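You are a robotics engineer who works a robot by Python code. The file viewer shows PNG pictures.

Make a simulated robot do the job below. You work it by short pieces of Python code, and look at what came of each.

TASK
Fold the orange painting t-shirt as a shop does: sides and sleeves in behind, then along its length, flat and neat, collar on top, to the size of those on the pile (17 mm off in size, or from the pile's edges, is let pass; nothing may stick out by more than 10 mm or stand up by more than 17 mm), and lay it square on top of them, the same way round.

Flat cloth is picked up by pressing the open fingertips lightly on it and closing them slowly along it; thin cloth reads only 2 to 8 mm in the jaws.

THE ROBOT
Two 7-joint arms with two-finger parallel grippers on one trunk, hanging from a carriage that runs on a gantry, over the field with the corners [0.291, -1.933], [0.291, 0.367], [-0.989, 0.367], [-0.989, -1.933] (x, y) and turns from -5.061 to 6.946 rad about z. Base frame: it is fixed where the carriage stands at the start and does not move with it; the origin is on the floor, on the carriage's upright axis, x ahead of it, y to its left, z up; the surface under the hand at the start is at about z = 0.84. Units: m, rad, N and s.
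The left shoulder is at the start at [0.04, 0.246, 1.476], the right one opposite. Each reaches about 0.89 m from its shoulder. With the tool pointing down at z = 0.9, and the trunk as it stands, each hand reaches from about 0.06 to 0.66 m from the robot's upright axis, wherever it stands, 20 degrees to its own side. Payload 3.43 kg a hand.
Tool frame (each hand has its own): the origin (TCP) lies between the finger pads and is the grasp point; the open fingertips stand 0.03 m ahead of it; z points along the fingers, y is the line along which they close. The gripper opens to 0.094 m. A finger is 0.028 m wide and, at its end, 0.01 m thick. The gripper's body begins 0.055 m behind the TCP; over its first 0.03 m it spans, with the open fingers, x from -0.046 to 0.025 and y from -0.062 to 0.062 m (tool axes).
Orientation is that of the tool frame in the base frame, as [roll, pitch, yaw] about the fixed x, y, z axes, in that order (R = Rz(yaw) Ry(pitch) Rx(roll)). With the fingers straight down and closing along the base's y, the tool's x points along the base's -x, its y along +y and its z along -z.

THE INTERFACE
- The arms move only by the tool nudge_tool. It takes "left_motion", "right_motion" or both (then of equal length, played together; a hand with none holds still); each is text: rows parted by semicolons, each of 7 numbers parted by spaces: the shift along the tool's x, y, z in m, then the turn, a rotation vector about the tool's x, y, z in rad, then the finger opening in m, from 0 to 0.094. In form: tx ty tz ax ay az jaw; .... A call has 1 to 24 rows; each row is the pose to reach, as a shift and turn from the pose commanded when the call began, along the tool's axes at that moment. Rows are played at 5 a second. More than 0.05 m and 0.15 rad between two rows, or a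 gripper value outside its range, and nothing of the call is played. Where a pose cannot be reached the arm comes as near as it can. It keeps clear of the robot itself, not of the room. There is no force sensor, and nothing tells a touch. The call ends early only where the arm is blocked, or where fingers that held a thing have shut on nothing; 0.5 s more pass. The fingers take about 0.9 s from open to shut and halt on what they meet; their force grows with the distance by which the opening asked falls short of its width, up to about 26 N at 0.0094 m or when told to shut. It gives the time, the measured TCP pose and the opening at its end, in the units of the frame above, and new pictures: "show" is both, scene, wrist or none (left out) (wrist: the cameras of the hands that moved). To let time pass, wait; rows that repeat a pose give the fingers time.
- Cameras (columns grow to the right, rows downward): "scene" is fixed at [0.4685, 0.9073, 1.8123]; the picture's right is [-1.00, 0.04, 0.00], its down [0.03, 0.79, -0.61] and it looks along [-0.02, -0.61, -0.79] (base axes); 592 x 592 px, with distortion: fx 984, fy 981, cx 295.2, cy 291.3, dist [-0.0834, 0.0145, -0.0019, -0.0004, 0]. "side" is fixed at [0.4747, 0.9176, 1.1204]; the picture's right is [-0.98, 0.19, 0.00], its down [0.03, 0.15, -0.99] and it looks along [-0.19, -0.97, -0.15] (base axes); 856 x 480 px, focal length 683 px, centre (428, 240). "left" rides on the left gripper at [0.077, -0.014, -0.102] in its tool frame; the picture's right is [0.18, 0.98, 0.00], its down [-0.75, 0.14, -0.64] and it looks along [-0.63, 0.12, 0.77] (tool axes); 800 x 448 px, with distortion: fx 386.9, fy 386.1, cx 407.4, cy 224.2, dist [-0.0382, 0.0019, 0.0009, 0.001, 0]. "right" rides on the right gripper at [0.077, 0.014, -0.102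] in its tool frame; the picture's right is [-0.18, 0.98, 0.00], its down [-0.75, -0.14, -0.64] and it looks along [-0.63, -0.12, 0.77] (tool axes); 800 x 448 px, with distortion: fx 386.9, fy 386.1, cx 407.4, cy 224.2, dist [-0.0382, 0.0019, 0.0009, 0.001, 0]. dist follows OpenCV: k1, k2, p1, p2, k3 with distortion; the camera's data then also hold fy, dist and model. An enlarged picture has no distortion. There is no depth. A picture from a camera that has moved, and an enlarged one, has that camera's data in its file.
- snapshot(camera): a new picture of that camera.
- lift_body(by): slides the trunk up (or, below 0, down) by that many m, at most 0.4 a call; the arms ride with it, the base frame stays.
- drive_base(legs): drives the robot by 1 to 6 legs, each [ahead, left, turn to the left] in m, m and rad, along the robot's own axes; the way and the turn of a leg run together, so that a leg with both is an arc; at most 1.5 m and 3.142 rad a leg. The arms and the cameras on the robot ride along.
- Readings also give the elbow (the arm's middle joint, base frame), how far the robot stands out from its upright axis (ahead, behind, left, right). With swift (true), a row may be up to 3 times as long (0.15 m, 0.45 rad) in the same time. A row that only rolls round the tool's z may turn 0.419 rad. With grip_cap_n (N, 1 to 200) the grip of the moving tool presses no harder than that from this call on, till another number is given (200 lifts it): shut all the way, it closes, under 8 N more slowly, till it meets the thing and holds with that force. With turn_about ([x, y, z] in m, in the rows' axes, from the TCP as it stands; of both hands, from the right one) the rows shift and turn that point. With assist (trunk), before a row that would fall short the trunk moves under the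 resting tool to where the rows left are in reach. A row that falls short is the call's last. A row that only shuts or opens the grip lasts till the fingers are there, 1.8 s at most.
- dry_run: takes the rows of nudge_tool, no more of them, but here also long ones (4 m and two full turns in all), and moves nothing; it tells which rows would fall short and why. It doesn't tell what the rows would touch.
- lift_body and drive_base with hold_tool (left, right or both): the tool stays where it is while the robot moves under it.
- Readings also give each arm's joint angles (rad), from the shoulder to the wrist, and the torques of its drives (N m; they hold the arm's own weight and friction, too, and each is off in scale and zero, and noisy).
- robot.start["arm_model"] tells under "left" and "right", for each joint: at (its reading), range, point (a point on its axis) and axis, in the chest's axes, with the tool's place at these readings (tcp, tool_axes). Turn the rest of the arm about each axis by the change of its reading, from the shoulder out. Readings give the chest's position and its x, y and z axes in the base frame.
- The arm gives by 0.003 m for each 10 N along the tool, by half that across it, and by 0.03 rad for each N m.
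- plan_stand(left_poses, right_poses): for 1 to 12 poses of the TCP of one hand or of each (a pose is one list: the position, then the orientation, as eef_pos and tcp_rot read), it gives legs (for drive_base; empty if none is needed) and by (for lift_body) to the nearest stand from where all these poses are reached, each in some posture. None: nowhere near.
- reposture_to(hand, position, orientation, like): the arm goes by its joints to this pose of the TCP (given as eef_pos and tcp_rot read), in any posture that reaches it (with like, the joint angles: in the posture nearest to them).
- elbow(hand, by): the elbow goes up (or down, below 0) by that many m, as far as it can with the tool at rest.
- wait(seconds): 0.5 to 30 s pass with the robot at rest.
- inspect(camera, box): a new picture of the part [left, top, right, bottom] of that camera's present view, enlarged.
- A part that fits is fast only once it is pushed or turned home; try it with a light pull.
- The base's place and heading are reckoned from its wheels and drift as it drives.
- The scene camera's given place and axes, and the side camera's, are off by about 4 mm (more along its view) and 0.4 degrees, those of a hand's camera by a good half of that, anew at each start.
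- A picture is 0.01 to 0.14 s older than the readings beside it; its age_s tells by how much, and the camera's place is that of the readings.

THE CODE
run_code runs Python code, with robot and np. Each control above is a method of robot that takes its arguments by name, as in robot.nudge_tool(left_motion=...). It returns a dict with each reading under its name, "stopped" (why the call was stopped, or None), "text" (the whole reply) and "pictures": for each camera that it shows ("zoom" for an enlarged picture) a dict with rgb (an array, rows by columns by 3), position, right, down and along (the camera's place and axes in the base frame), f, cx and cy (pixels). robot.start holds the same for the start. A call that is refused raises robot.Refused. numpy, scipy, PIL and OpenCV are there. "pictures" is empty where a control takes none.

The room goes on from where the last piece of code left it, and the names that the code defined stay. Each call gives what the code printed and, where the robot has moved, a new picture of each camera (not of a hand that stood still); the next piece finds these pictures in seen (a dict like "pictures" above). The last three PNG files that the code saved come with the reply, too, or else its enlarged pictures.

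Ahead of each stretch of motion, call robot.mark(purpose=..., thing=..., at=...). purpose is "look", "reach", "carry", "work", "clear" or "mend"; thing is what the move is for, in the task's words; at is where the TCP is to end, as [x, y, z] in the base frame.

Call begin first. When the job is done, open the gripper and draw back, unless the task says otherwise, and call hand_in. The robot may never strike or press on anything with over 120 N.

Request:
begin()

```text
The code runs in /workdir/runs/start0.
time: 0.0
left_eef_pos: [0.3055, 0.4385, 1.1185]
left_tcp_rot: [-3.142, 0.0, -3.142]
left_grip_width: 0.094
left_joint angles: [1.836, 1.553, -2.164, 2.157, -1.29, -0.175, 2.15]
left_joint torques: [11.71, -4.66, 6.17, 1.46, -0.01, 0.03, 0.03]
left_elbow: [0.076, 0.584, 1.468]
right_eef_pos: [0.4598, 0.0527, 1.1124]
right_tcp_rot: [-3.14, 0.0, -3.142]
right_grip_width: 0.094
right_joint angles: [0.443, -0.175, -0.742, 1.531, 0.422, -2.011, 0.356]
right_joint torques: [16.13, -7.09, 1.73, 7.96, 0.02, 0.06, -0.18]
right_elbow: [0.202, -0.167, 1.188]
trunk travel left (down, up): [-0.709, 0.072]
robot x, y, heading: [0.0014, -0.004, 0.001]
stands out: [0.51, 0.09, 0.65, 0.31]
chest position: [0.0, 0.0, 1.4762]
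chest axes: [[1.0, 0.0, 0.0], [0.0, 1.0, 0.0], [0.0, 0.0, 1.0]]
at 0 s; pictures: scene, right, left, side
```

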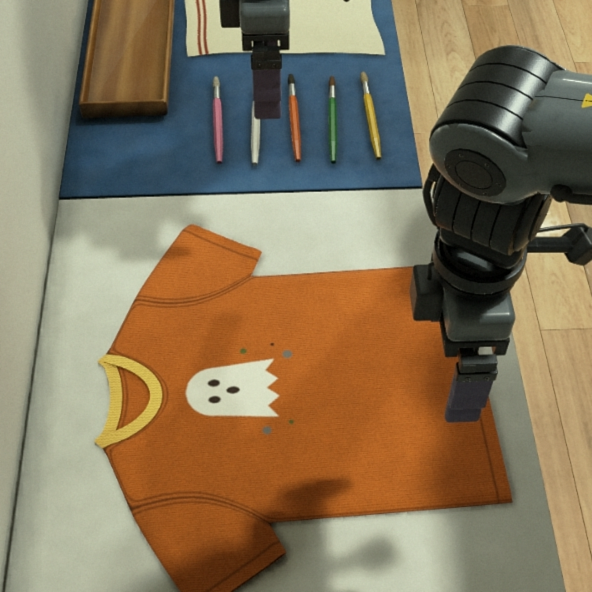

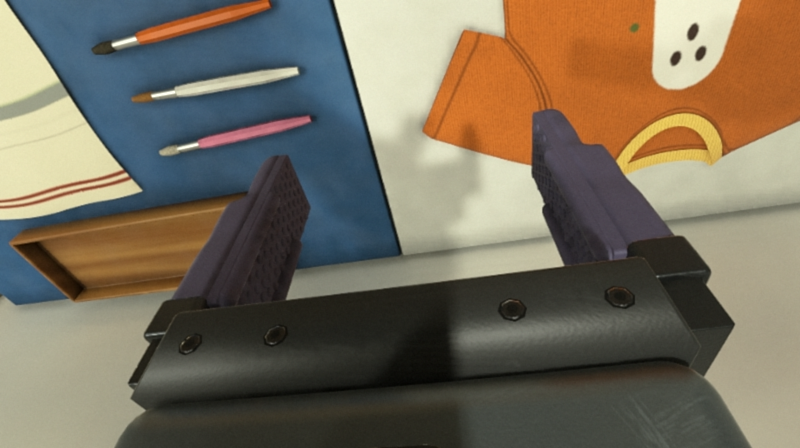

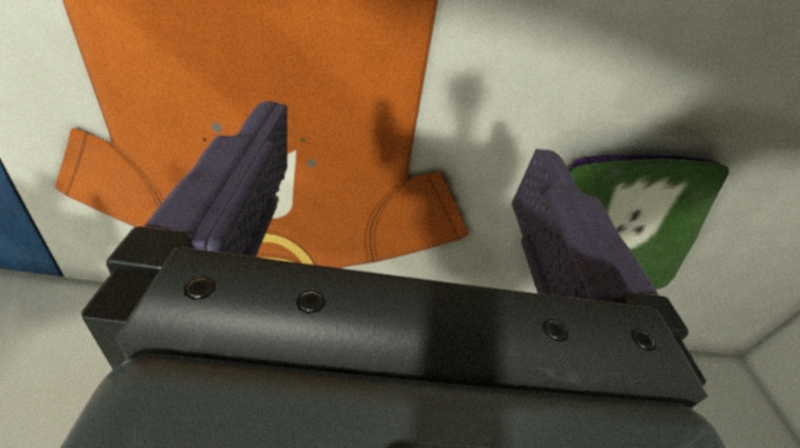

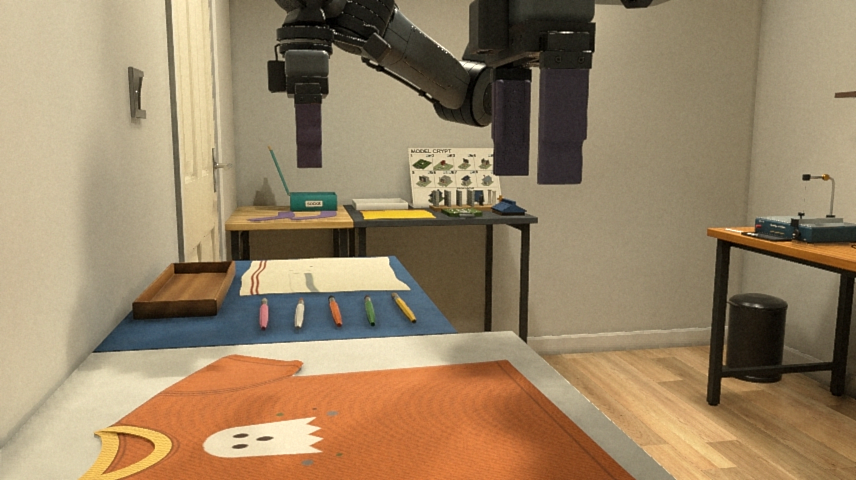

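```python
print(robot.start.keys())
for k,v in robot.start['pictures'].items():
    print(k,{a:(b if a!='rgb' else b.shape) for a,b in v.items()})
print(robot.start['arm_model'])
print(robot.start['text'])
r=robot.inspect(camera='left',box=[540,120,760,320])
print(r['text'])
print({a:(b if a!='rgb' else b.shape) for a,b in r['pictures']['zoom'].items()})
```

```text
dict_keys(['stopped', 'text', 'time', 'left_eef_pos', 'left_tcp_rot', 'left_grip_width', 'left_joint angles', 'left_joint torques', 'left_elbow', 'right_eef_pos', 'right_tcp_rot', 'right_grip_width', 'right_joint angles', 'right_joint torques', 'right_elbow', 'trunk travel left (down, up)', 'robot x, y, heading', 'stands out', 'chest position', 'chest axes', 'pictures', 'arm_model'])
scene {'position': array([0.4685, 0.9073, 1.8123]), 'right': array([-0.9992,  0.0402,  0.    ]), 'down': array([ 0.0319,  0.7917, -0.6101]), 'along': array([-0.0245, -0.6096, -0.7923]), 'f': 984.0, 'cx': 295.2, 'cy': 291.3, 'fy': 981.0, 'dist': array([-0.0834,  0.0145, -0.0019, -0.0004,  0.    ]), 'model': 'radial', 'age_s': 0.053, 'rgb': (592, 592, 3)}
right {'position': array([0.3826, 0.0678, 1.2151]), 'right': array([ 0.1852,  0.9828, -0.0013]), 'down': array([ 0.7535, -0.1412,  0.6421]), 'along': array([ 0.6309, -0.1198, -0.7666]), 'f': 386.9, 'cx': 407.4, 'cy': 224.2, 'fy': 386.1, 'dist': array([-0.0382,  0.0019,  0.0009,  0.001 ,  0.    ]), 'model': 'radial', 'age_s': 0.028, 'rgb': (448, 800, 3)}
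left {'position': array([0.2289, 0.4235, 1.2207]), 'right': array([-0.1844,  0.9829, -0.0013]), 'down': array([0.7527, 0.1421, 0.6429]), 'along': array([ 0.632 ,  0.1176, -0.766 ]), 'f': 386.9, 'cx': 407.4, 'cy': 224.2, 'fy': 386.1, 'dist': array([-0.0382,  0.0019,  0.0009,  0.001 ,  0.    ]), 'model': 'radial', 'age_s': 0.037, 'rgb': (448, 800, 3)}
side {'position': array([0.4747, 0.9176, 1.1204]), 'right': array([-0.9821,  0.1883,  0.    ]), 'down': array([ 0.0286,  0.149 , -0.9884]), 'along': array([-0.1861, -0.9707, -0.1517]), 'f': 683.3, 'cx': 428.0, 'cy': 240.0, 'age_s': 0.076, 'rgb': (480, 856, 3)}
{'left': {'at': [1.83661, 1.55247, -2.16508, 2.15705, -1.29067, -0.17523, 2.1499], 'range': [[-1.15192, 2.96706], [-0.40143, 2.56563], [-2.56563, 2.56563], [0.03491, 2.51327], [-1.46608, 1.46608], [-2.00713, 2.00713], [-3.00197, 3.00197]], 'point': [[0.04, 0.1732, 0.0], [0.04, 0.2462, 0.0], [0.0418, 0.3478, 0.0005], [0.0756, 0.5844, -0.0084], [0.3128, 0.4501, -0.0907], [0.3054, 0.4386, -0.1677], [0.3054, 0.4386, -0.2227]], 'axis': [[0.0, -1.0, 0.0], [-0.2628, 0.0, 0.9649], [-0.0176, -0.9998, -0.0048], [-0.3224, 0.0102, -0.9465], [-0.5383, -0.8245, 0.1745], [-0.8374, 0.5466, -0.0009], [-0.0007, 0.0006, 1.0]], 'slides': [False, False, False, False, False, False, False], 'tcp': [0.3055, 0.4385, -0.3577], 'tool_axes': [[-1.0, -0.0007, -0.0007], [-0.0007, 1.0, -0.0006], [0.0007, -0.0006, -1.0]]}, 'right': {'at': [0.44349, -0.17453, -0.74211, 1.53135, 0.42202, -2.01027, 0.35657], 'range': [[-1.15192, 2.96706], [-0.40143, 2.56563], [-2.56563, 2.56563], [0.03491, 2.51327], [-1.46608, 1.46608], [-2.00713, 2.00713], [-3.00197, 3.00197]], 'point': [[0.04, -0.1732, 0.0], [0.04, -0.2462, 0.0], [0.083, -0.2285, -0.0904], [0.2024, -0.1665, -0.2881], [0.3936, 0.0282, -0.2069], [0.46, 0.0529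, -0.1738], [0.4599, 0.0529, -0.2288]], 'axis': [[0.0, -1.0, 0.0], [-0.9033, 0.0, -0.4291], [0.4226, 0.1737, -0.8895], [0.6653, -0.7259, 0.1744], [0.398, 0.1473, -0.9055], [0.3483, -0.9374, 0.0006], [-0.0008, -0.0009, -1.0]], 'slides': [False, False, False, False, False, False, False], 'tcp': [0.4598, 0.0527, -0.3638], 'tool_axes': [[-1.0, 0.0008, 0.0008], [0.0008, 1.0, -0.0009], [-0.0008, -0.0009, -1.0]]}}
time: 0.0
left_eef_pos: [0.3055, 0.4385, 1.1185]
left_tcp_rot: [-3.142, 0.0, -3.142]
left_grip_width: 0.094
left_joint angles: [1.836, 1.553, -2.164, 2.157, -1.29, -0.175, 2.15]
left_joint torques: [11.71, -4.66, 6.17, 1.46, -0.01, 0.03, 0.03]
left_elbow: [0.076, 0.584, 1.468]
right_eef_pos: [0.4598, 0.0527, 1.1124]
right_tcp_rot: [-3.14, 0.0, -3.142]
right_grip_width: 0.094
right_joint angles: [0.443, -0.175, -0.742, 1.531, 0.422, -2.011, 0.356]
right_joint torques: [16.13, -7.09, 1.73, 7.96, 0.02, 0.06, -0.18]
right_elbow: [0.202, -0.167, 1.188]
trunk travel left (down, up): [-0.709, 0.072]
robot x, y, heading: [0.0014, -0.004, 0.001]
stands out: [0.51, 0.09, 0.65, 0.31]
chest position: [0.0, 0.0, 1.4762]
chest axes: [[1.0, 0.0, 0.0], [0.0, 1.0, 0.0], [0.0, 0.0, 1.0]]
2.16 times; it has an f, cx and cy of its own
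{'position': array([0.2289, 0.4235, 1.2207]), 'right': array([-0.1844,  0.9829, -0.0013]), 'down': array([0.7527, 0.1421, 0.6429]), 'along': array([ 0.632 ,  0.1176, -0.766 ]), 'f': 836.4, 'cx': -137.9, 'cy': 234.2, 'age_s': 0.037, 'rgb': (448, 800, 3)}
at 0 s; pictures: 002_zoom.png
```

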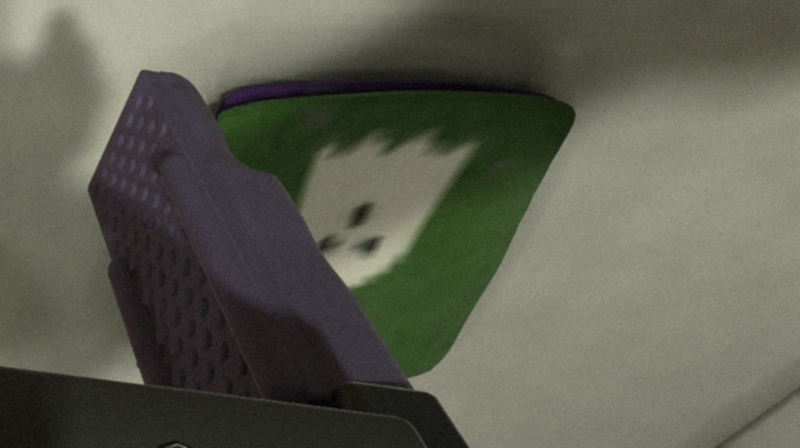

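```python
import cv2, PIL.Image as I
from scipy.spatial.transform import Rotation as Ro
def K(p): return np.array([[p['f'],0,p['cx']],[0,p.get('fy',p['f']),p['cy']],[0,0,1.]])
def D(p): return np.array(p.get('dist',np.zeros(5)),float)
def RR(p): return np.array([p['right'],p['down'],p['along']],float)
def ray(p,uv):
    n=cv2.undistortPoints(np.array(uv,float).reshape(-1,1,2),K(p),D(p)).reshape(-1,2)
    return np.c_[n,np.ones(len(n))]@RR(p)
def px(p,uv,z=0.84):
    d=ray(p,uv); t=(z-p['position'][2])/d[:,2]
    return (p['position']+d*t[:,None]).squeeze()
def proj(p,P):
    P=np.array(P,float).reshape(-1,3); c=(P-p['position'])@RR(p).T
    x=c[:,0]/c[:,2]; y=c[:,1]/c[:,2]; k1,k2,p1,p2,k3=D(p); r2=x*x+y*y
    f=1+k1*r2+k2*r2*r2
    xd=x*f+2*p1*x*y+p2*(r2+2*x*x); yd=y*f+p1*(r2+2*y*y)+2*p2*x*y
    uv=np.c_[p['f']*xd+p['cx'],p.get('fy',p['f'])*yd+p['cy']]
    uv[(c[:,2]<=0.01)|(r2>3)]=-1000
    return uv
def ortho(p,xr=(0.1,0.8),yr=(0.0,1.1),z=0.84,s=1000,grid=0.05,name=None):
    # up = +x, left = +y
    xs=np.arange(xr[1],xr[0],-1/s); ys=np.arange(yr[1],yr[0],-1/s)
    Y,X=np.meshgrid(ys,xs)
    uv=proj(p,np.c_[X.ravel(),Y.ravel(),np.full(X.size,z)]).astype(np.float32)
    im=cv2.remap(np.ascontiguousarray(p['rgb']),uv[:,0].reshape(X.shape),uv[:,1].reshape(X.shape),cv2.INTER_CUBIC)
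    if grid:
        o=im.copy()
        for x in np.arange(np.ceil(xr[0]/grid)*grid,xr[1],grid):
            r=int(round((xr[1]-x)*s)); cv2.line(o,(0,r),(im.shape[1],r),(0,255,255),1); cv2.putText(im,'%.2f'%x,(2,r-2),0,0.4,(255,0,0),1); cv2.putText(o,'%.2f'%x,(2,r-2),0,0.4,(255,0,0),1)
        for y in np.arange(np.ceil(yr[0]/grid)*grid,yr[1],grid):
            c=int(round((yr[1]-y)*s)); cv2.line(o,(c,0),(c,im.shape[0]),(0,255,255),1); cv2.putText(im,'%.2f'%y,(c+2,12),0,0.4,(255,0,0),1); cv2.putText(o,'%.2f'%y,(c+2,12),0,0.4,(255,0,0),1)
        im=cv2.addWeighted(im,0.7,o,0.3,0)
    if name: I.fromarray(im).save(name)
    return im
def tri(ps,uvs):
    A=np.zeros((3,3));b=np.zeros(3)
    ds=[]
    for p,uv in zip(ps,uvs):
        d=ray(p,uv)[0]; d/=np.linalg.norm(d); M=np.eye(3)-np.outer(d,d); A+=M; b+=M@p['position']; ds.append((M,p['position']))
    P=np.linalg.solve(A,b)
    return P,[np.linalg.norm(M@(P-o)) for M,o in ds]
S0=robot.start['pictures']
ortho(S0['scene'],name='a.png'); ortho(S0['left'],name='b.png'); ortho(S0['right'],name='c.png',yr=(-0.3,0.8))
```

```text
at 0 s; pictures: a.png, b.png, c.png
```

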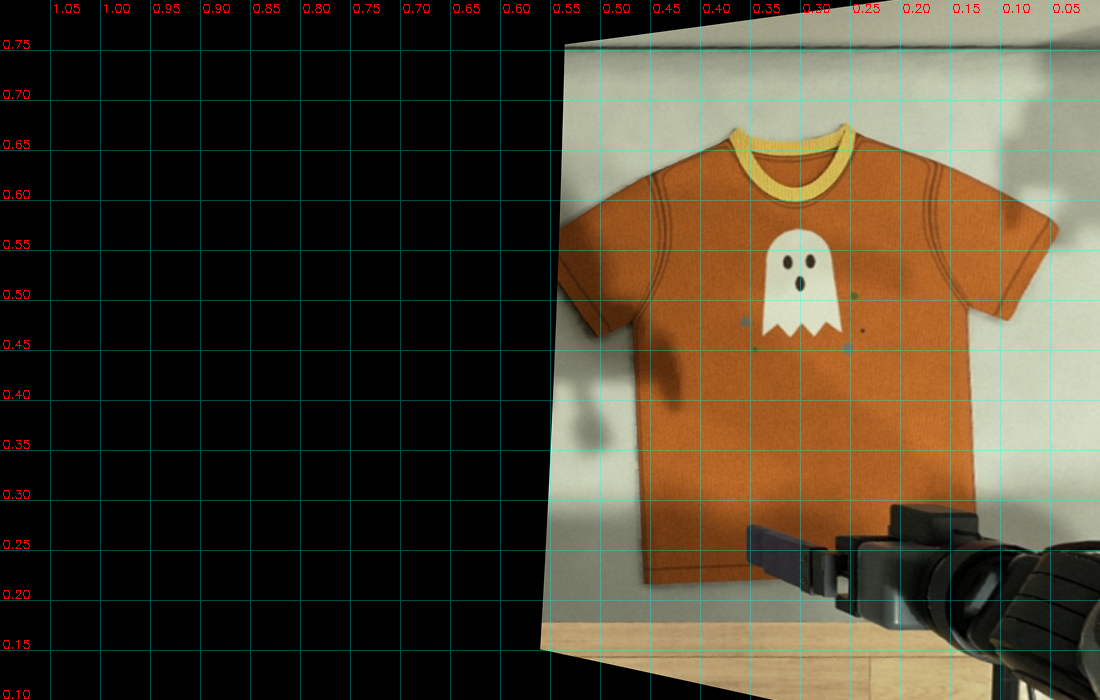

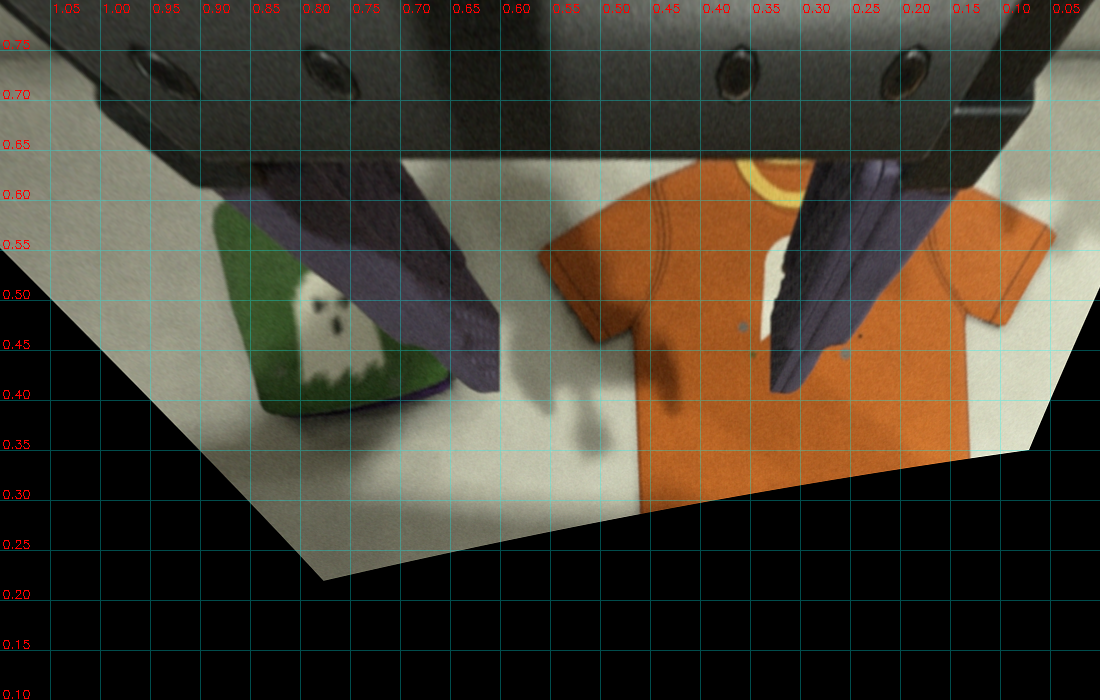

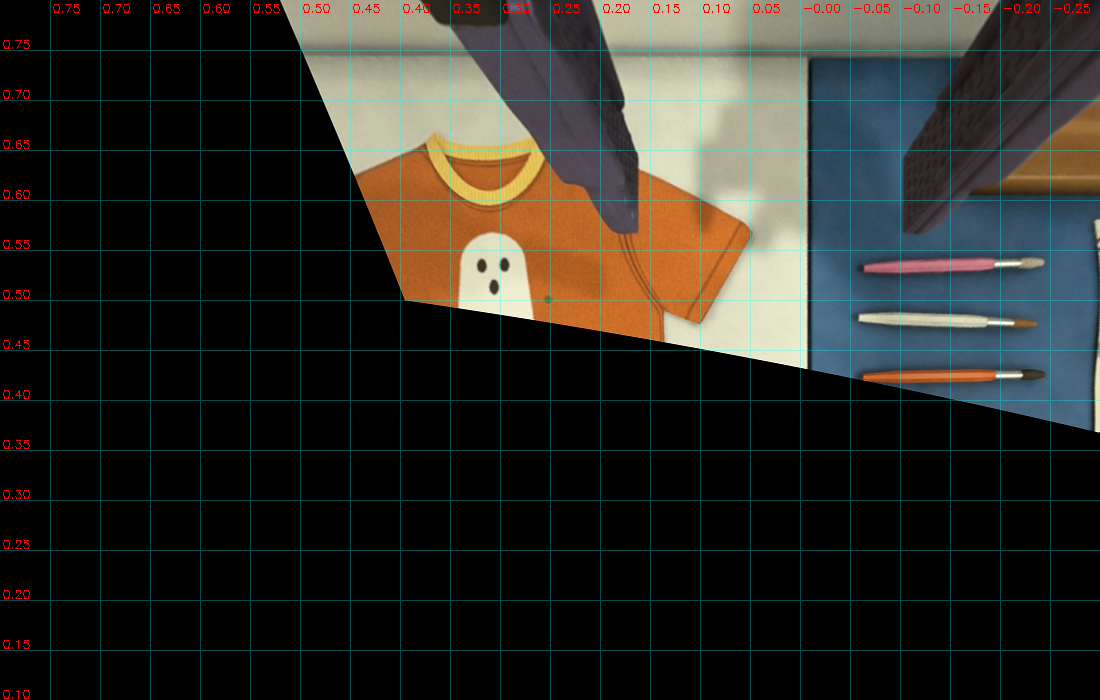

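```python
a=robot.inspect(camera='scene',box=[80,330,220,470])
b=robot.inspect(camera='side',box=[60,400,220,480])
c=robot.inspect(camera='side',box=[170,335,330,415])
```

```text
at 0 s; pictures: 003_zoom.png, 004_zoom.png, 005_zoom.png
```

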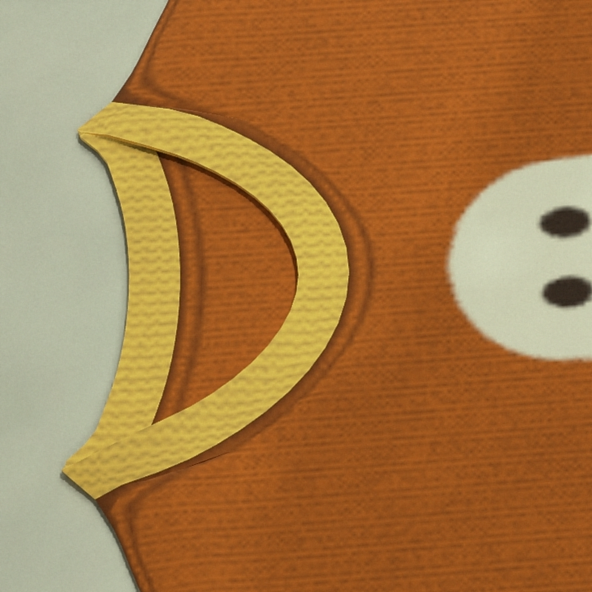

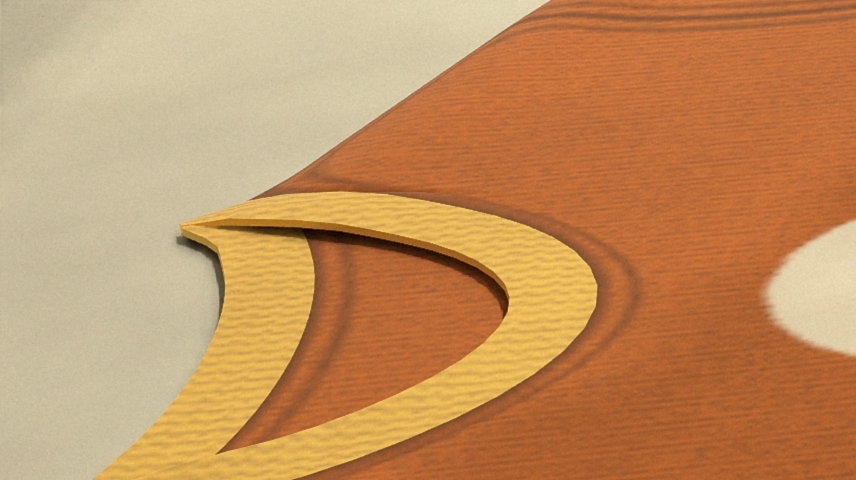

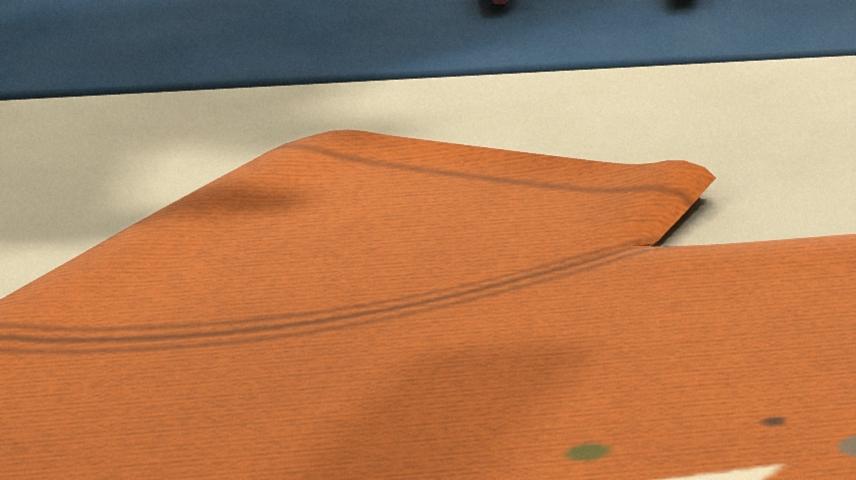

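```python
AM=robot.start['arm_model']
def fk(h,q,full=False):
    m=AM[h]; R=np.eye(3); t=np.zeros(3); pts=[];axs=[]
    for i in range(7):
        a=np.array(m['axis'][i]); a=a/np.linalg.norm(a); p=np.array(m['point'][i])
        pts.append(R@p+t); axs.append(R@a)
        Ri=Ro.from_rotvec(a*(q[i]-m['at'][i])).as_matrix()
        t=t+R@(p-Ri@p); R=R@Ri
    P=R@np.array(m['tcp'])+t; T=R@np.array(m['tool_axes']).T
    return (P,T,np.array(pts),np.array(axs)) if full else (P,T)
for h in ['left','right']:
    P,T,pts,axs=fk(h,np.zeros(7),True); print(h,P.round(3),T.round(2),pts.round(3),axs.round(2),sep='\n')
# triangulate a few features
print(tri([S0['scene'],S0['side'],S0['right']],[(233,390),(264,438),(693,32)]))
print(tri([S0['scene'],S0['side'],S0['right']],[(214,383),(241,434),(676,58)]))
print(tri([S0['scene'],S0['side'],S0['right']],[(214.5,399.5),(240,447),(700,53)]))
print(tri([S0['scene'],S0['side'],S0['left']],[(267,430),(307,463),(311,163)]))
print(tri([S0['scene'],S0['side'],S0['left']],[(287,354),(332,413),(217,127)]))
print('table corner',tri([S0['scene'],S0['side'],S0['right']],[(59,200),(92,353),(401,254)]))
print(px(S0['left'],[(745,355)]))
```

```text
left
[ 0.04   0.246 -0.89 ]
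[[-1.  0.  0.]
 [ 0.  1.  0.]
 [-0.  0. -1.]]
[[ 0.04   0.173  0.   ]
 [ 0.04   0.246  0.   ]
 [ 0.04   0.246 -0.102]
 [ 0.071  0.246 -0.339]
 [ 0.04   0.246 -0.622]
 [ 0.04   0.246 -0.7  ]
 [ 0.04   0.246 -0.755]]
[[ 0. -1.  0.]
 [ 1.  0.  0.]
 [-0. -0.  1.]
 [-0. -1. -0.]
 [ 1.  0.  0.]
 [-0. -1.  0.]
 [-0. -0.  1.]]
right
[ 0.04  -0.246 -0.89 ]
[[-1.  0.  0.]
 [ 0.  1.  0.]
 [-0.  0. -1.]]
[[ 0.04  -0.173  0.   ]
 [ 0.04  -0.246  0.   ]
 [ 0.04  -0.246 -0.102]
 [ 0.071 -0.246 -0.339]
 [ 0.04  -0.246 -0.622]
 [ 0.04  -0.246 -0.7  ]
 [ 0.04  -0.246 -0.755]]
[[ 0. -1.  0.]
 [-1.  0.  0.]
 [ 0.  0. -1.]
 [-0. -1.  0.]
 [-1.  0. -0.]
 [-0. -1. -0.]
 [ 0.  0. -1.]]
(array([0.51325814, 0.30410555, 0.84424333]), [np.float64(0.00283321992378946), np.float64(0.0020444028365728235), np.float64(0.0008250302881807959)])
(array([0.53481111, 0.29376181, 0.84495872]), [np.float64(0.0032251755703114264), np.float64(0.0023036963790866896), np.float64(0.0009873575272627256)])
(array([0.53418128, 0.31592759, 0.84322042]), [np.float64(0.0032611458827937856), np.float64(0.0024287415922911496), np.float64(0.0009407826007607455)])
(array([0.47494414, 0.35665632, 0.84102496]), [np.float64(0.003200640945365156), np.float64(0.002090641212893068), np.float64(0.001684040605573917)])
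(array([0.4483548 , 0.25500771, 0.841561  ]), [np.float64(0.003712037674760955), np.float64(0.002226257909198118), np.float64(0.002449837289878044)])
table corner (array([ 0.74701027, -0.01068389,  0.8377358 ]), [np.float64(0.004336383008511486), np.float64(0.0027844246925208573), np.float64(0.00255979160549163)])
[0.73992817 1.161138   0.84      ]
at 0 s; pictures: none, as the robot has not moved
```

```python
from scipy.optimize import least_squares
def Rtool(yaw=0,lean=(0,0)):
    # yaw (deg): 0 = closing along y, camera on the -x side; lean=(ax,ay) deg: the fingertips point towards +x / +y
    R0=Ro.from_euler('z',yaw,degrees=True).as_matrix()@np.diag([-1.,1,-1])
    return Ro.from_rotvec(np.radians([lean[1],-lean[0],0])).as_matrix()@R0
def ik(h,P,T,stand=(0,0,0),zc=1.4762,q0=None,n=8):
    Rb=Ro.from_euler('z',stand[2]).as_matrix()
    Pl=Rb.T@(np.array(P)-[stand[0],stand[1],zc]); Tl=Rb.T@T
    rg=np.array(AM[h]['range']); mid=rg.mean(1); half=(rg[:,1]-rg[:,0])/2
    def f(q):
        p,t=fk(h,q)
        return np.r_[(p-Pl)*100,Ro.from_matrix(t@Tl.T).as_rotvec()*20,0.15*((q-mid)/half)**3]
    rs=np.random.RandomState(0); best=None
    for k in range(1 if q0 is not None else n):
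        s=np.clip(q0,rg[:,0]+1e-3,rg[:,1]-1e-3) if q0 is not None else mid+half*rs.uniform(-.7,.7,7)
        r=least_squares(f,s,bounds=(rg[:,0],rg[:,1]),max_nfev=60)
        if best is None or r.cost<best.cost: best=r
    q=best.x; e=f(q)
    return q,np.linalg.norm(e[:3])/100,np.linalg.norm(e[3:6])/20,np.min(np.minimum(q-rg[:,0],rg[:,1]-q)), Rb@fk(h,q,True)[2][3]+[stand[0],stand[1],zc]
for x0 in [0.03,0.1]:
  for nm,P,ln in [('pick',(0.63,0.445,0.87),0),('high',(0.66,0.445,1.30),20),('mid',(0.45,0.445,1.1),30),('place',(0.19,0.445,0.86),40)]:
    for yaw in [-90,90]:
        q,e,er,m,el=ik('left',P,Rtool(yaw,(ln,0)),(x0,0.305,0),n=4)
        print(x0,nm,yaw,q.round(2),round(e,3),round(er,3),round(m,2),el.round(2))
```

```text
0.03 pick -90 [ 0.83 -0.14 -0.13  0.19 -0.   -1.02 -1.38] 0.002 0.007 0.15 [0.34 0.5  1.27]
0.03 pick 90 [ 0.83 -0.14 -0.13  0.19 -0.   -1.02  1.76] 0.002 0.007 0.15 [0.34 0.5  1.27]
0.03 high -90 [ 2.01  0.37 -2.05  1.45 -1.13  0.13  1.1 ] 0.0 0.0 0.33 [0.37 0.65 1.6 ]
0.03 high 90 [ 0.78 -0.   -0.34  1.58  0.33 -2.01  1.58] 0.0 0.0 0.0 [0.33 0.54 1.26]
0.03 mid -90 [-0.05  0.35 -0.48  2.21 -0.14 -1.55 -0.84] 0.0 0.0 0.3 [0.08 0.65 1.15]
0.03 mid 90 [ 0.11  0.49 -0.83  2.19  0.71 -1.57  1.79] 0.0 0.0 0.32 [0.13 0.69 1.17]
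0.03 place -90 [-0.5   0.49 -1.09  1.74  0.96 -0.43 -1.19] 0.0 0.0 0.51 [-0.07  0.69  1.2 ]
0.03 place 90 [-0.55  0.46 -1.02  1.74  0.91 -0.4   1.91] 0.0 0.0 0.55 [-0.08  0.68  1.2 ]
0.1 pick -90 [ 0.58  0.1  -0.5   0.76 -0.84 -1.1  -0.4 ] 0.0 0.0 0.5 [0.35 0.57 1.21]
0.1 pick 90 [ 0.41 -0.01 -0.25  0.92 -0.34 -1.31  2.13] 0.0 0.0 0.39 [0.3  0.54 1.18]
0.1 high -90 [ 2.1   0.46 -2.07  1.78 -1.13  0.07  1.29] 0.0 0.0 0.33 [0.42 0.68 1.62]
0.1 high 90 [-1.15  2.57  1.24  1.81 -1.22 -0.02 -1.92] 0.009 0.055 0.0 [0.42 0.71 1.59]
0.1 mid -90 [-0.1   0.58 -0.64  2.38 -0.16 -1.55 -0.58] 0.0 0.0 0.14 [0.14 0.72 1.18]
0.1 mid 90 [ 0.3   0.76 -1.25  2.36  0.75 -1.57  2.16] 0.0 0.0 0.15 [0.23 0.76 1.23]
0.1 place -90 [-0.63  0.48 -1.11  1.71  1.02 -0.29 -1.2 ] 0.0 0.0 0.44 [-0.03  0.68  1.21]
0.1 place 90 [-0.66  0.46 -1.06  1.71  0.99 -0.27  1.92] 0.0 0.0 0.47 [-0.04  0.68  1.22]
at 0 s; pictures: none, as the robot has not moved
```

```python
robot.mark(purpose='reach',thing='orange painting t-shirt',at=[0.63,0.44,0.88])
r=robot.drive_base(legs=[[0.06,0.307,0.0]])
print(r['text'])
```

```text
time: 2.3
left_eef_pos: [0.3649, 0.7459, 1.1185]
left_tcp_rot: [-3.142, 0.0, -3.14]
left_grip_width: 0.094
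left_joint angles: [1.836, 1.553, -2.166, 2.157, -1.29, -0.175, 2.15]
left_joint torques: [11.51, -4.91, 6.09, 1.8, -0.06, -0.03, 0.07]
left_elbow: [0.135, 0.891, 1.468]
right_eef_pos: [0.5199, 0.3602, 1.1124]
right_tcp_rot: [-3.14, 0.0, -3.142]
right_grip_width: 0.094
right_joint angles: [0.443, -0.175, -0.742, 1.531, 0.422, -2.011, 0.356]
right_joint torques: [15.84, -7.48, 1.8, 8.12, 0.02, 0.13, -0.2]
right_elbow: [0.263, 0.14, 1.188]
trunk travel left (down, up): [-0.709, 0.072]
robot x, y, heading: [0.0595, 0.3063, 0.003]
stands out: [0.51, 0.09, 0.66, 0.31]
chest position: [0.0601, 0.3068, 1.4762]
chest axes: [[1.0, 0.0016, 0.0], [-0.0016, 1.0, 0.0001], [0.0, -0.0001, 1.0]]
at 2 s; pictures: scene, right, left, side
```

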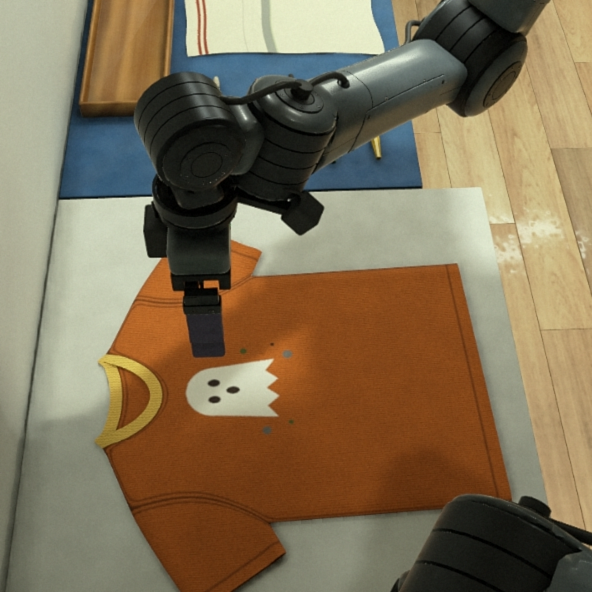

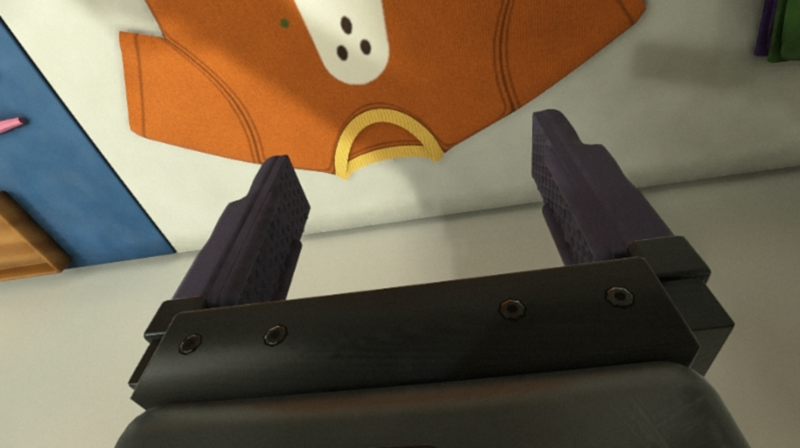

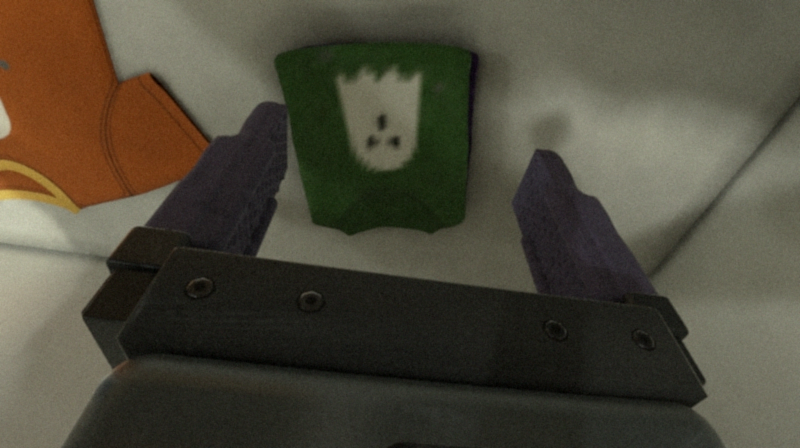

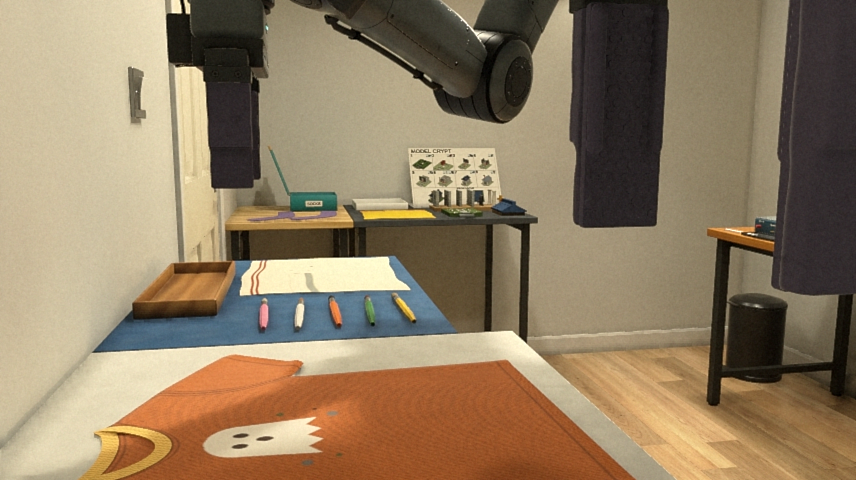

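```python
S1=dict(seen)
z1=robot.inspect(camera='left',box=[250,25,510,250])['pictures']['zoom']
z2=robot.inspect(camera='right',box=[700,0,800,80])['pictures']['zoom']
def bright(p,g=0.6):
    q=dict(p); q['rgb']=(255*(cv2.GaussianBlur(p['rgb'],(0,0),0.8)/255.)**g).astype(np.uint8); return q
I.fromarray(bright(z1)['rgb']).save('a.png'); I.fromarray(bright(z2)['rgb']).save('b.png')
print(tri([S0['left'],S1['left']],[(636,214),(382,121)]))
print(tri([S0['left'],S1['left']],[(638,228),(394,142)]))
ortho(bright(z1),xr=(0.3,0.7),yr=(0.55,0.95),z=0.875,s=2000,name='c.png');
```

```text
(array([0.45305075, 0.73662685, 0.87067049]), [np.float64(0.00030483816515885793), np.float64(0.0003048381651589194)])
(array([0.47316817, 0.75186731, 0.87001554]), [np.float64(0.0006799987197442165), np.float64(0.000679998719744468)])
at 2 s; pictures: a.png, b.png, c.png
```

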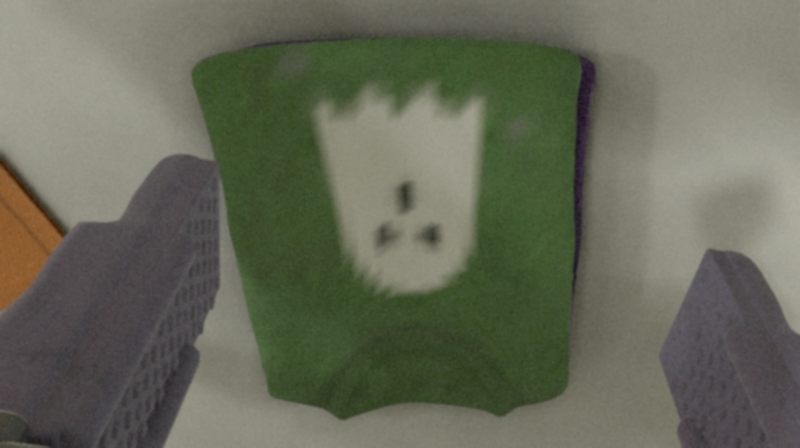

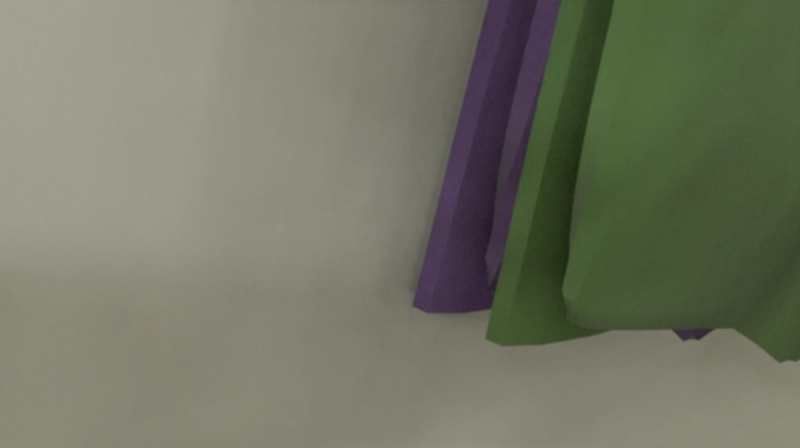

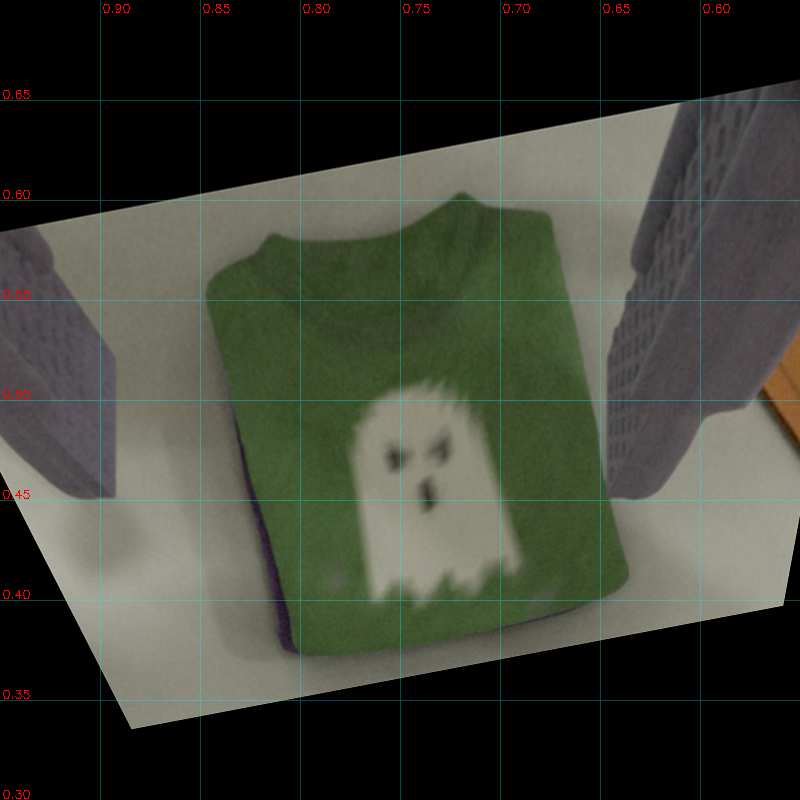

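```python
ortho(S1['scene'],xr=(0.15,0.72),yr=(0.0,0.6),z=0.843,s=1600,name='a.png')
ortho(S1['right'],xr=(0.15,0.72),yr=(0.0,0.6),z=0.843,s=1600,name='b.png')
ortho(S1['left'],xr=(0.15,0.72),yr=(0.0,0.6),z=0.843,s=1600,name='c.png');
```

```text
at 2 s; pictures: a.png, b.png, c.png
```

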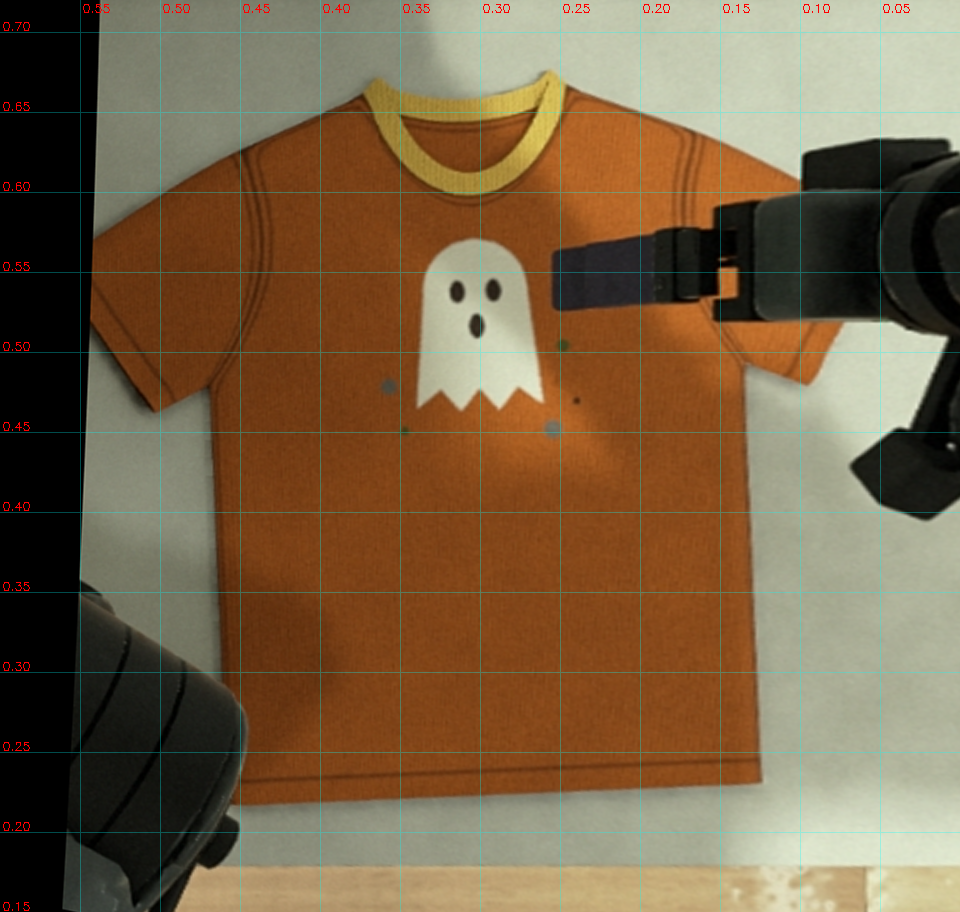

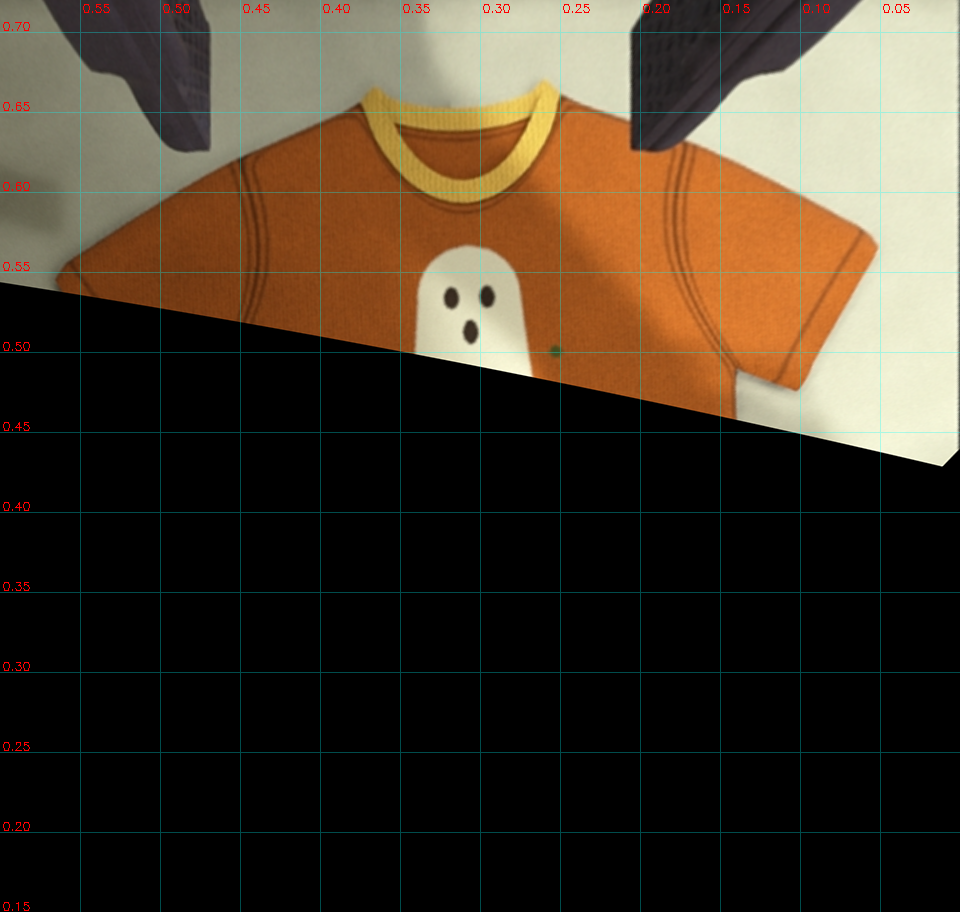

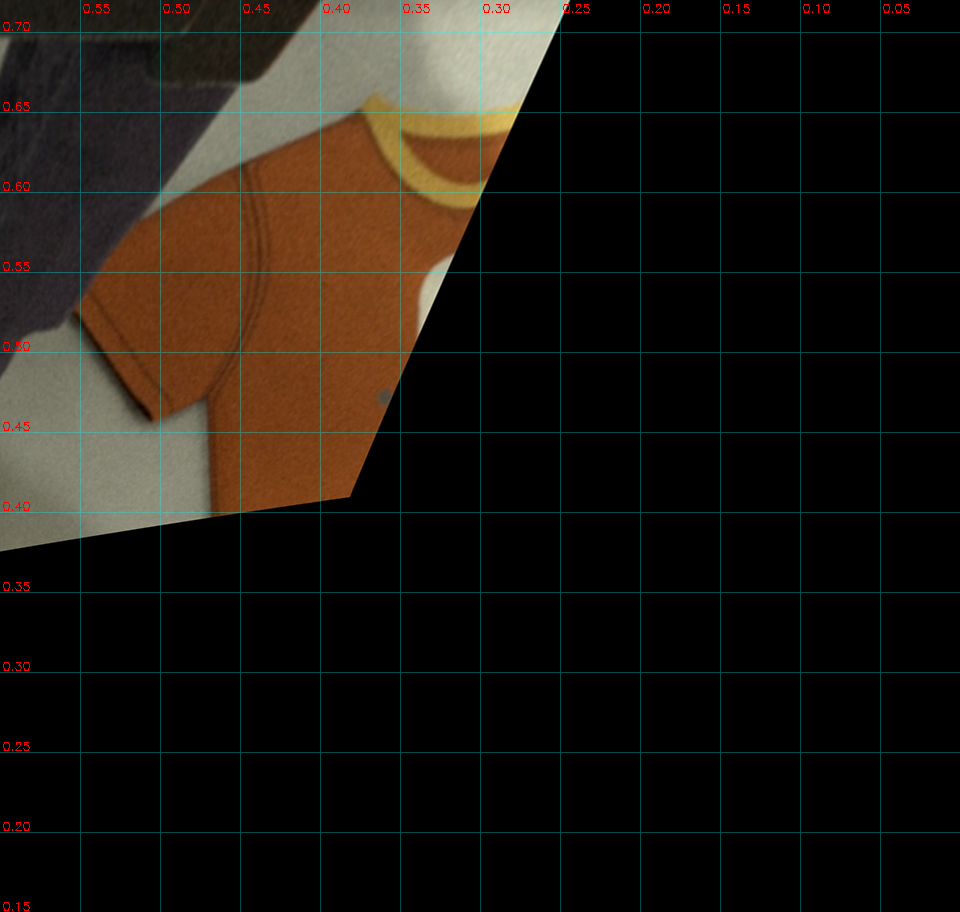

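```python
from scipy.spatial.transform import Slerp
from scipy.interpolate import PchipInterpolator
SC_OFF=np.array([-0.0055,0.003,0])
def sc(p):
    q=dict(p); q['position']=p['position']+SC_OFF; return q
ZT=0.839
H=['left','right']
CMD={}
def meas(r,h): return np.array(r[h+'_eef_pos'],float),Ro.from_euler('xyz',r[h+'_tcp_rot']).as_matrix()
for h in H:
    P,T=meas(r,h); CMD[h]=[P,T,0.094]
LAST=r
def tip2tcp(p,T): return np.array(p,float)-0.03*T[:,2]
def tip(h): return CMD[h][0]+0.03*CMD[h][1][:,2]
def path(h,wps,n,ts=None,ease=True):
    # wps: list of (fingertip pos, R, jaw); smooth path from the commanded pose, n rows
    Ps=np.array([tip(h)]+[w[0] for w in wps],float); Rs=[CMD[h][1]]+[w[1] for w in wps]; Js=[CMD[h][2]]+[w[2] for w in wps]
    if ts is None:
        d=[max(np.linalg.norm(Ps[i+1]-Ps[i])/0.05,Ro.from_matrix(Rs[i+1]@Rs[i].T).magnitude()/0.15,1e-3) for i in range(len(wps))]
        ts=np.r_[0,np.cumsum(d)]
    else: ts=np.r_[0,ts]
    ts=ts/ts[-1]; u=np.arange(1,n+1)/n
    if ease: u=u-0.35*np.sin(2*np.pi*u)/(2*np.pi)
    u=np.clip(u,0,1)
    Pi=PchipInterpolator(ts,Ps)(u); Ri=Slerp(ts,Ro.from_matrix(Rs))(u).as_matrix(); Ji=np.interp(u,ts,Js)
    return [(Pi[i],Ri[i],Ji[i]) for i in range(n)]
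def rows(h,poses):
    P0,T0,_=CMD[h]; out=[]
    for p,T,j in poses:
        d=T0.T@(tip2tcp(p,T)-P0); a=Ro.from_matrix(T0.T@T).as_rotvec()
        out.append(' '.join('%.5f'%v for v in np.r_[d,a,min(max(j,0),0.094)]))
    return '; '.join(out)
def steps(h,poses):
    P=[CMD[h][0]]+[tip2tcp(p,T) for p,T,j in poses]; R=[CMD[h][1]]+[T for p,T,j in poses]
    return max(np.linalg.norm(P[i+1]-P[i]) for i in range(len(poses))),max(Ro.from_matrix(R[i+1]@R[i].T).magnitude() for i in range(len(poses)))
def dry(L=None,R=None):
    kw={}
    for h,ps in (('left',L),('right',R)):
        if ps: kw[h+'_motion']=rows(h,ps); print(h,'max step',np.round(steps(h,ps),3))
    print(robot.dry_run(**kw)['text'])
def report(r):
    print('t',r['time'],'stopped',r['stopped'],'chest',r['chest position'])
    for h in H:
        P,T=meas(r,h)
        print(h,'tip',(P+0.03*T[:,2]).round(4),'err mm',((P-CMD[h][0])*1000).round(1),'rot err',Ro.from_matrix(T@CMD[h][1].T).as_rotvec().round(3),'jaw',r[h+'_grip_width'],'q',r[h+'_joint angles'],'tq',r[h+'_joint torques'])
def go(L=None,R=None,quiet=False,**kw):
    global LAST
    for h,ps in (('left',L),('right',R)):
        if ps: kw[h+'_motion']=rows(h,ps)
    r=robot.nudge_tool(**kw)
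    for h,ps in (('left',L),('right',R)):
        if ps: p,T,j=ps[-1]; CMD[h]=[tip2tcp(p,T),T,j]
    LAST=r
    if not quiet: report(r)
    if r['stopped'] or 'short' in r['text']: print(r['text'])
    return r
TL=Rtool(-90+2.5+10); TR=Rtool(90+2.5-10)
eL=np.array([0.622,0.446]); eR=np.array([0.634,0.175])
W0=0.04
def ctr(e,T,inset):
    y=T[:2,1]*np.sign(T[0,1]); return e-y*(inset+W0/2)
cL=ctr(eL,TL,0.006); cR=ctr(eR,TR,0.006); print(cL,cR,TL[:,1],TR[:,1])
L=path('left',[(np.r_[cL+[-0.02,0.03],0.92],TL,W0),(np.r_[cL,0.862],TL,W0)],17)
R=path('right',[(np.r_[cR+[-0.01,0.02],0.92],TR,W0),(np.r_[cR,0.862],TR,W0)],17)
dry(L,R)
```

```text
[0.5966163  0.44037257] [0.60822243 0.17839368] [0.97629601 0.21643961 0.        ] [-0.99144486  0.13052619  0.        ]
left max step [0.036 0.124]
right max step [0.024 0.129]
right hand would fall short: row 1, 2, 3, 4, 5, 6, 7, 8, 9, 10, 11, 12, 13, 14, 15, 16, 17 (row 1: the arm would meet the robot's body; short by 0.004 m and 0.035 rad; another posture of the arm reaches the last pose; with assist the robot looks for a place from which the rows are in reach)
at 2 s; pictures: scene, side
```

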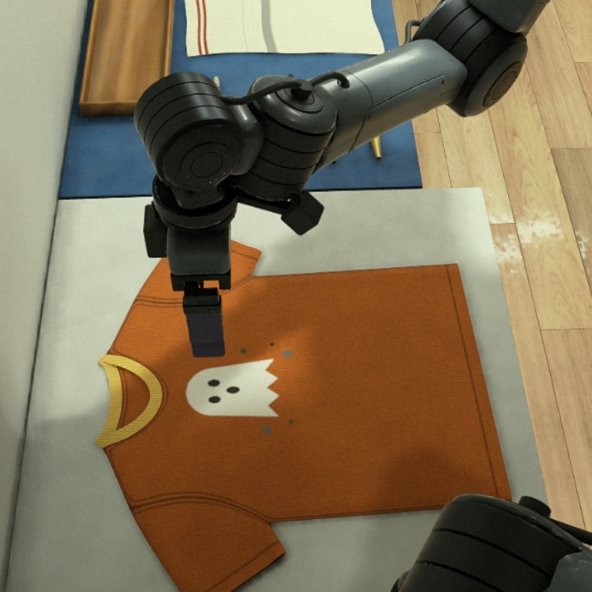

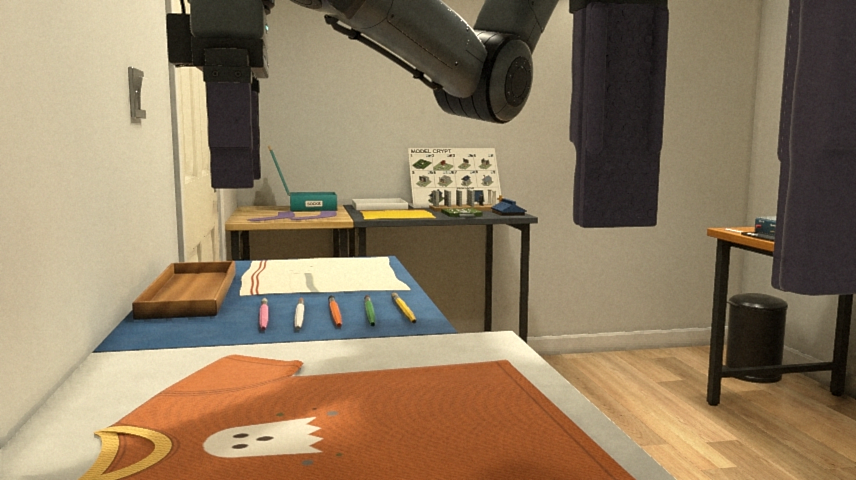

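```python
T0=CMD['right'][1]
for mid,yw in [((0.54,0.31,1.03),0),((0.55,0.29,1.0),10),((0.53,0.33,1.04),0)]:
    R=path('right',[(np.array(mid),Rtool(yw),0.08),(np.r_[cR+[-0.01,0.02],0.90],TR,W0),(np.r_[cR,0.862],TR,W0)],19)
    dry(None,R)
```

```text
right max step [0.024 0.128]
every row is in reach
right max step [0.025 0.123]
every row is in reach
right max step [0.022 0.123]
every row is in reach
at 2 s; pictures: scene, side
```

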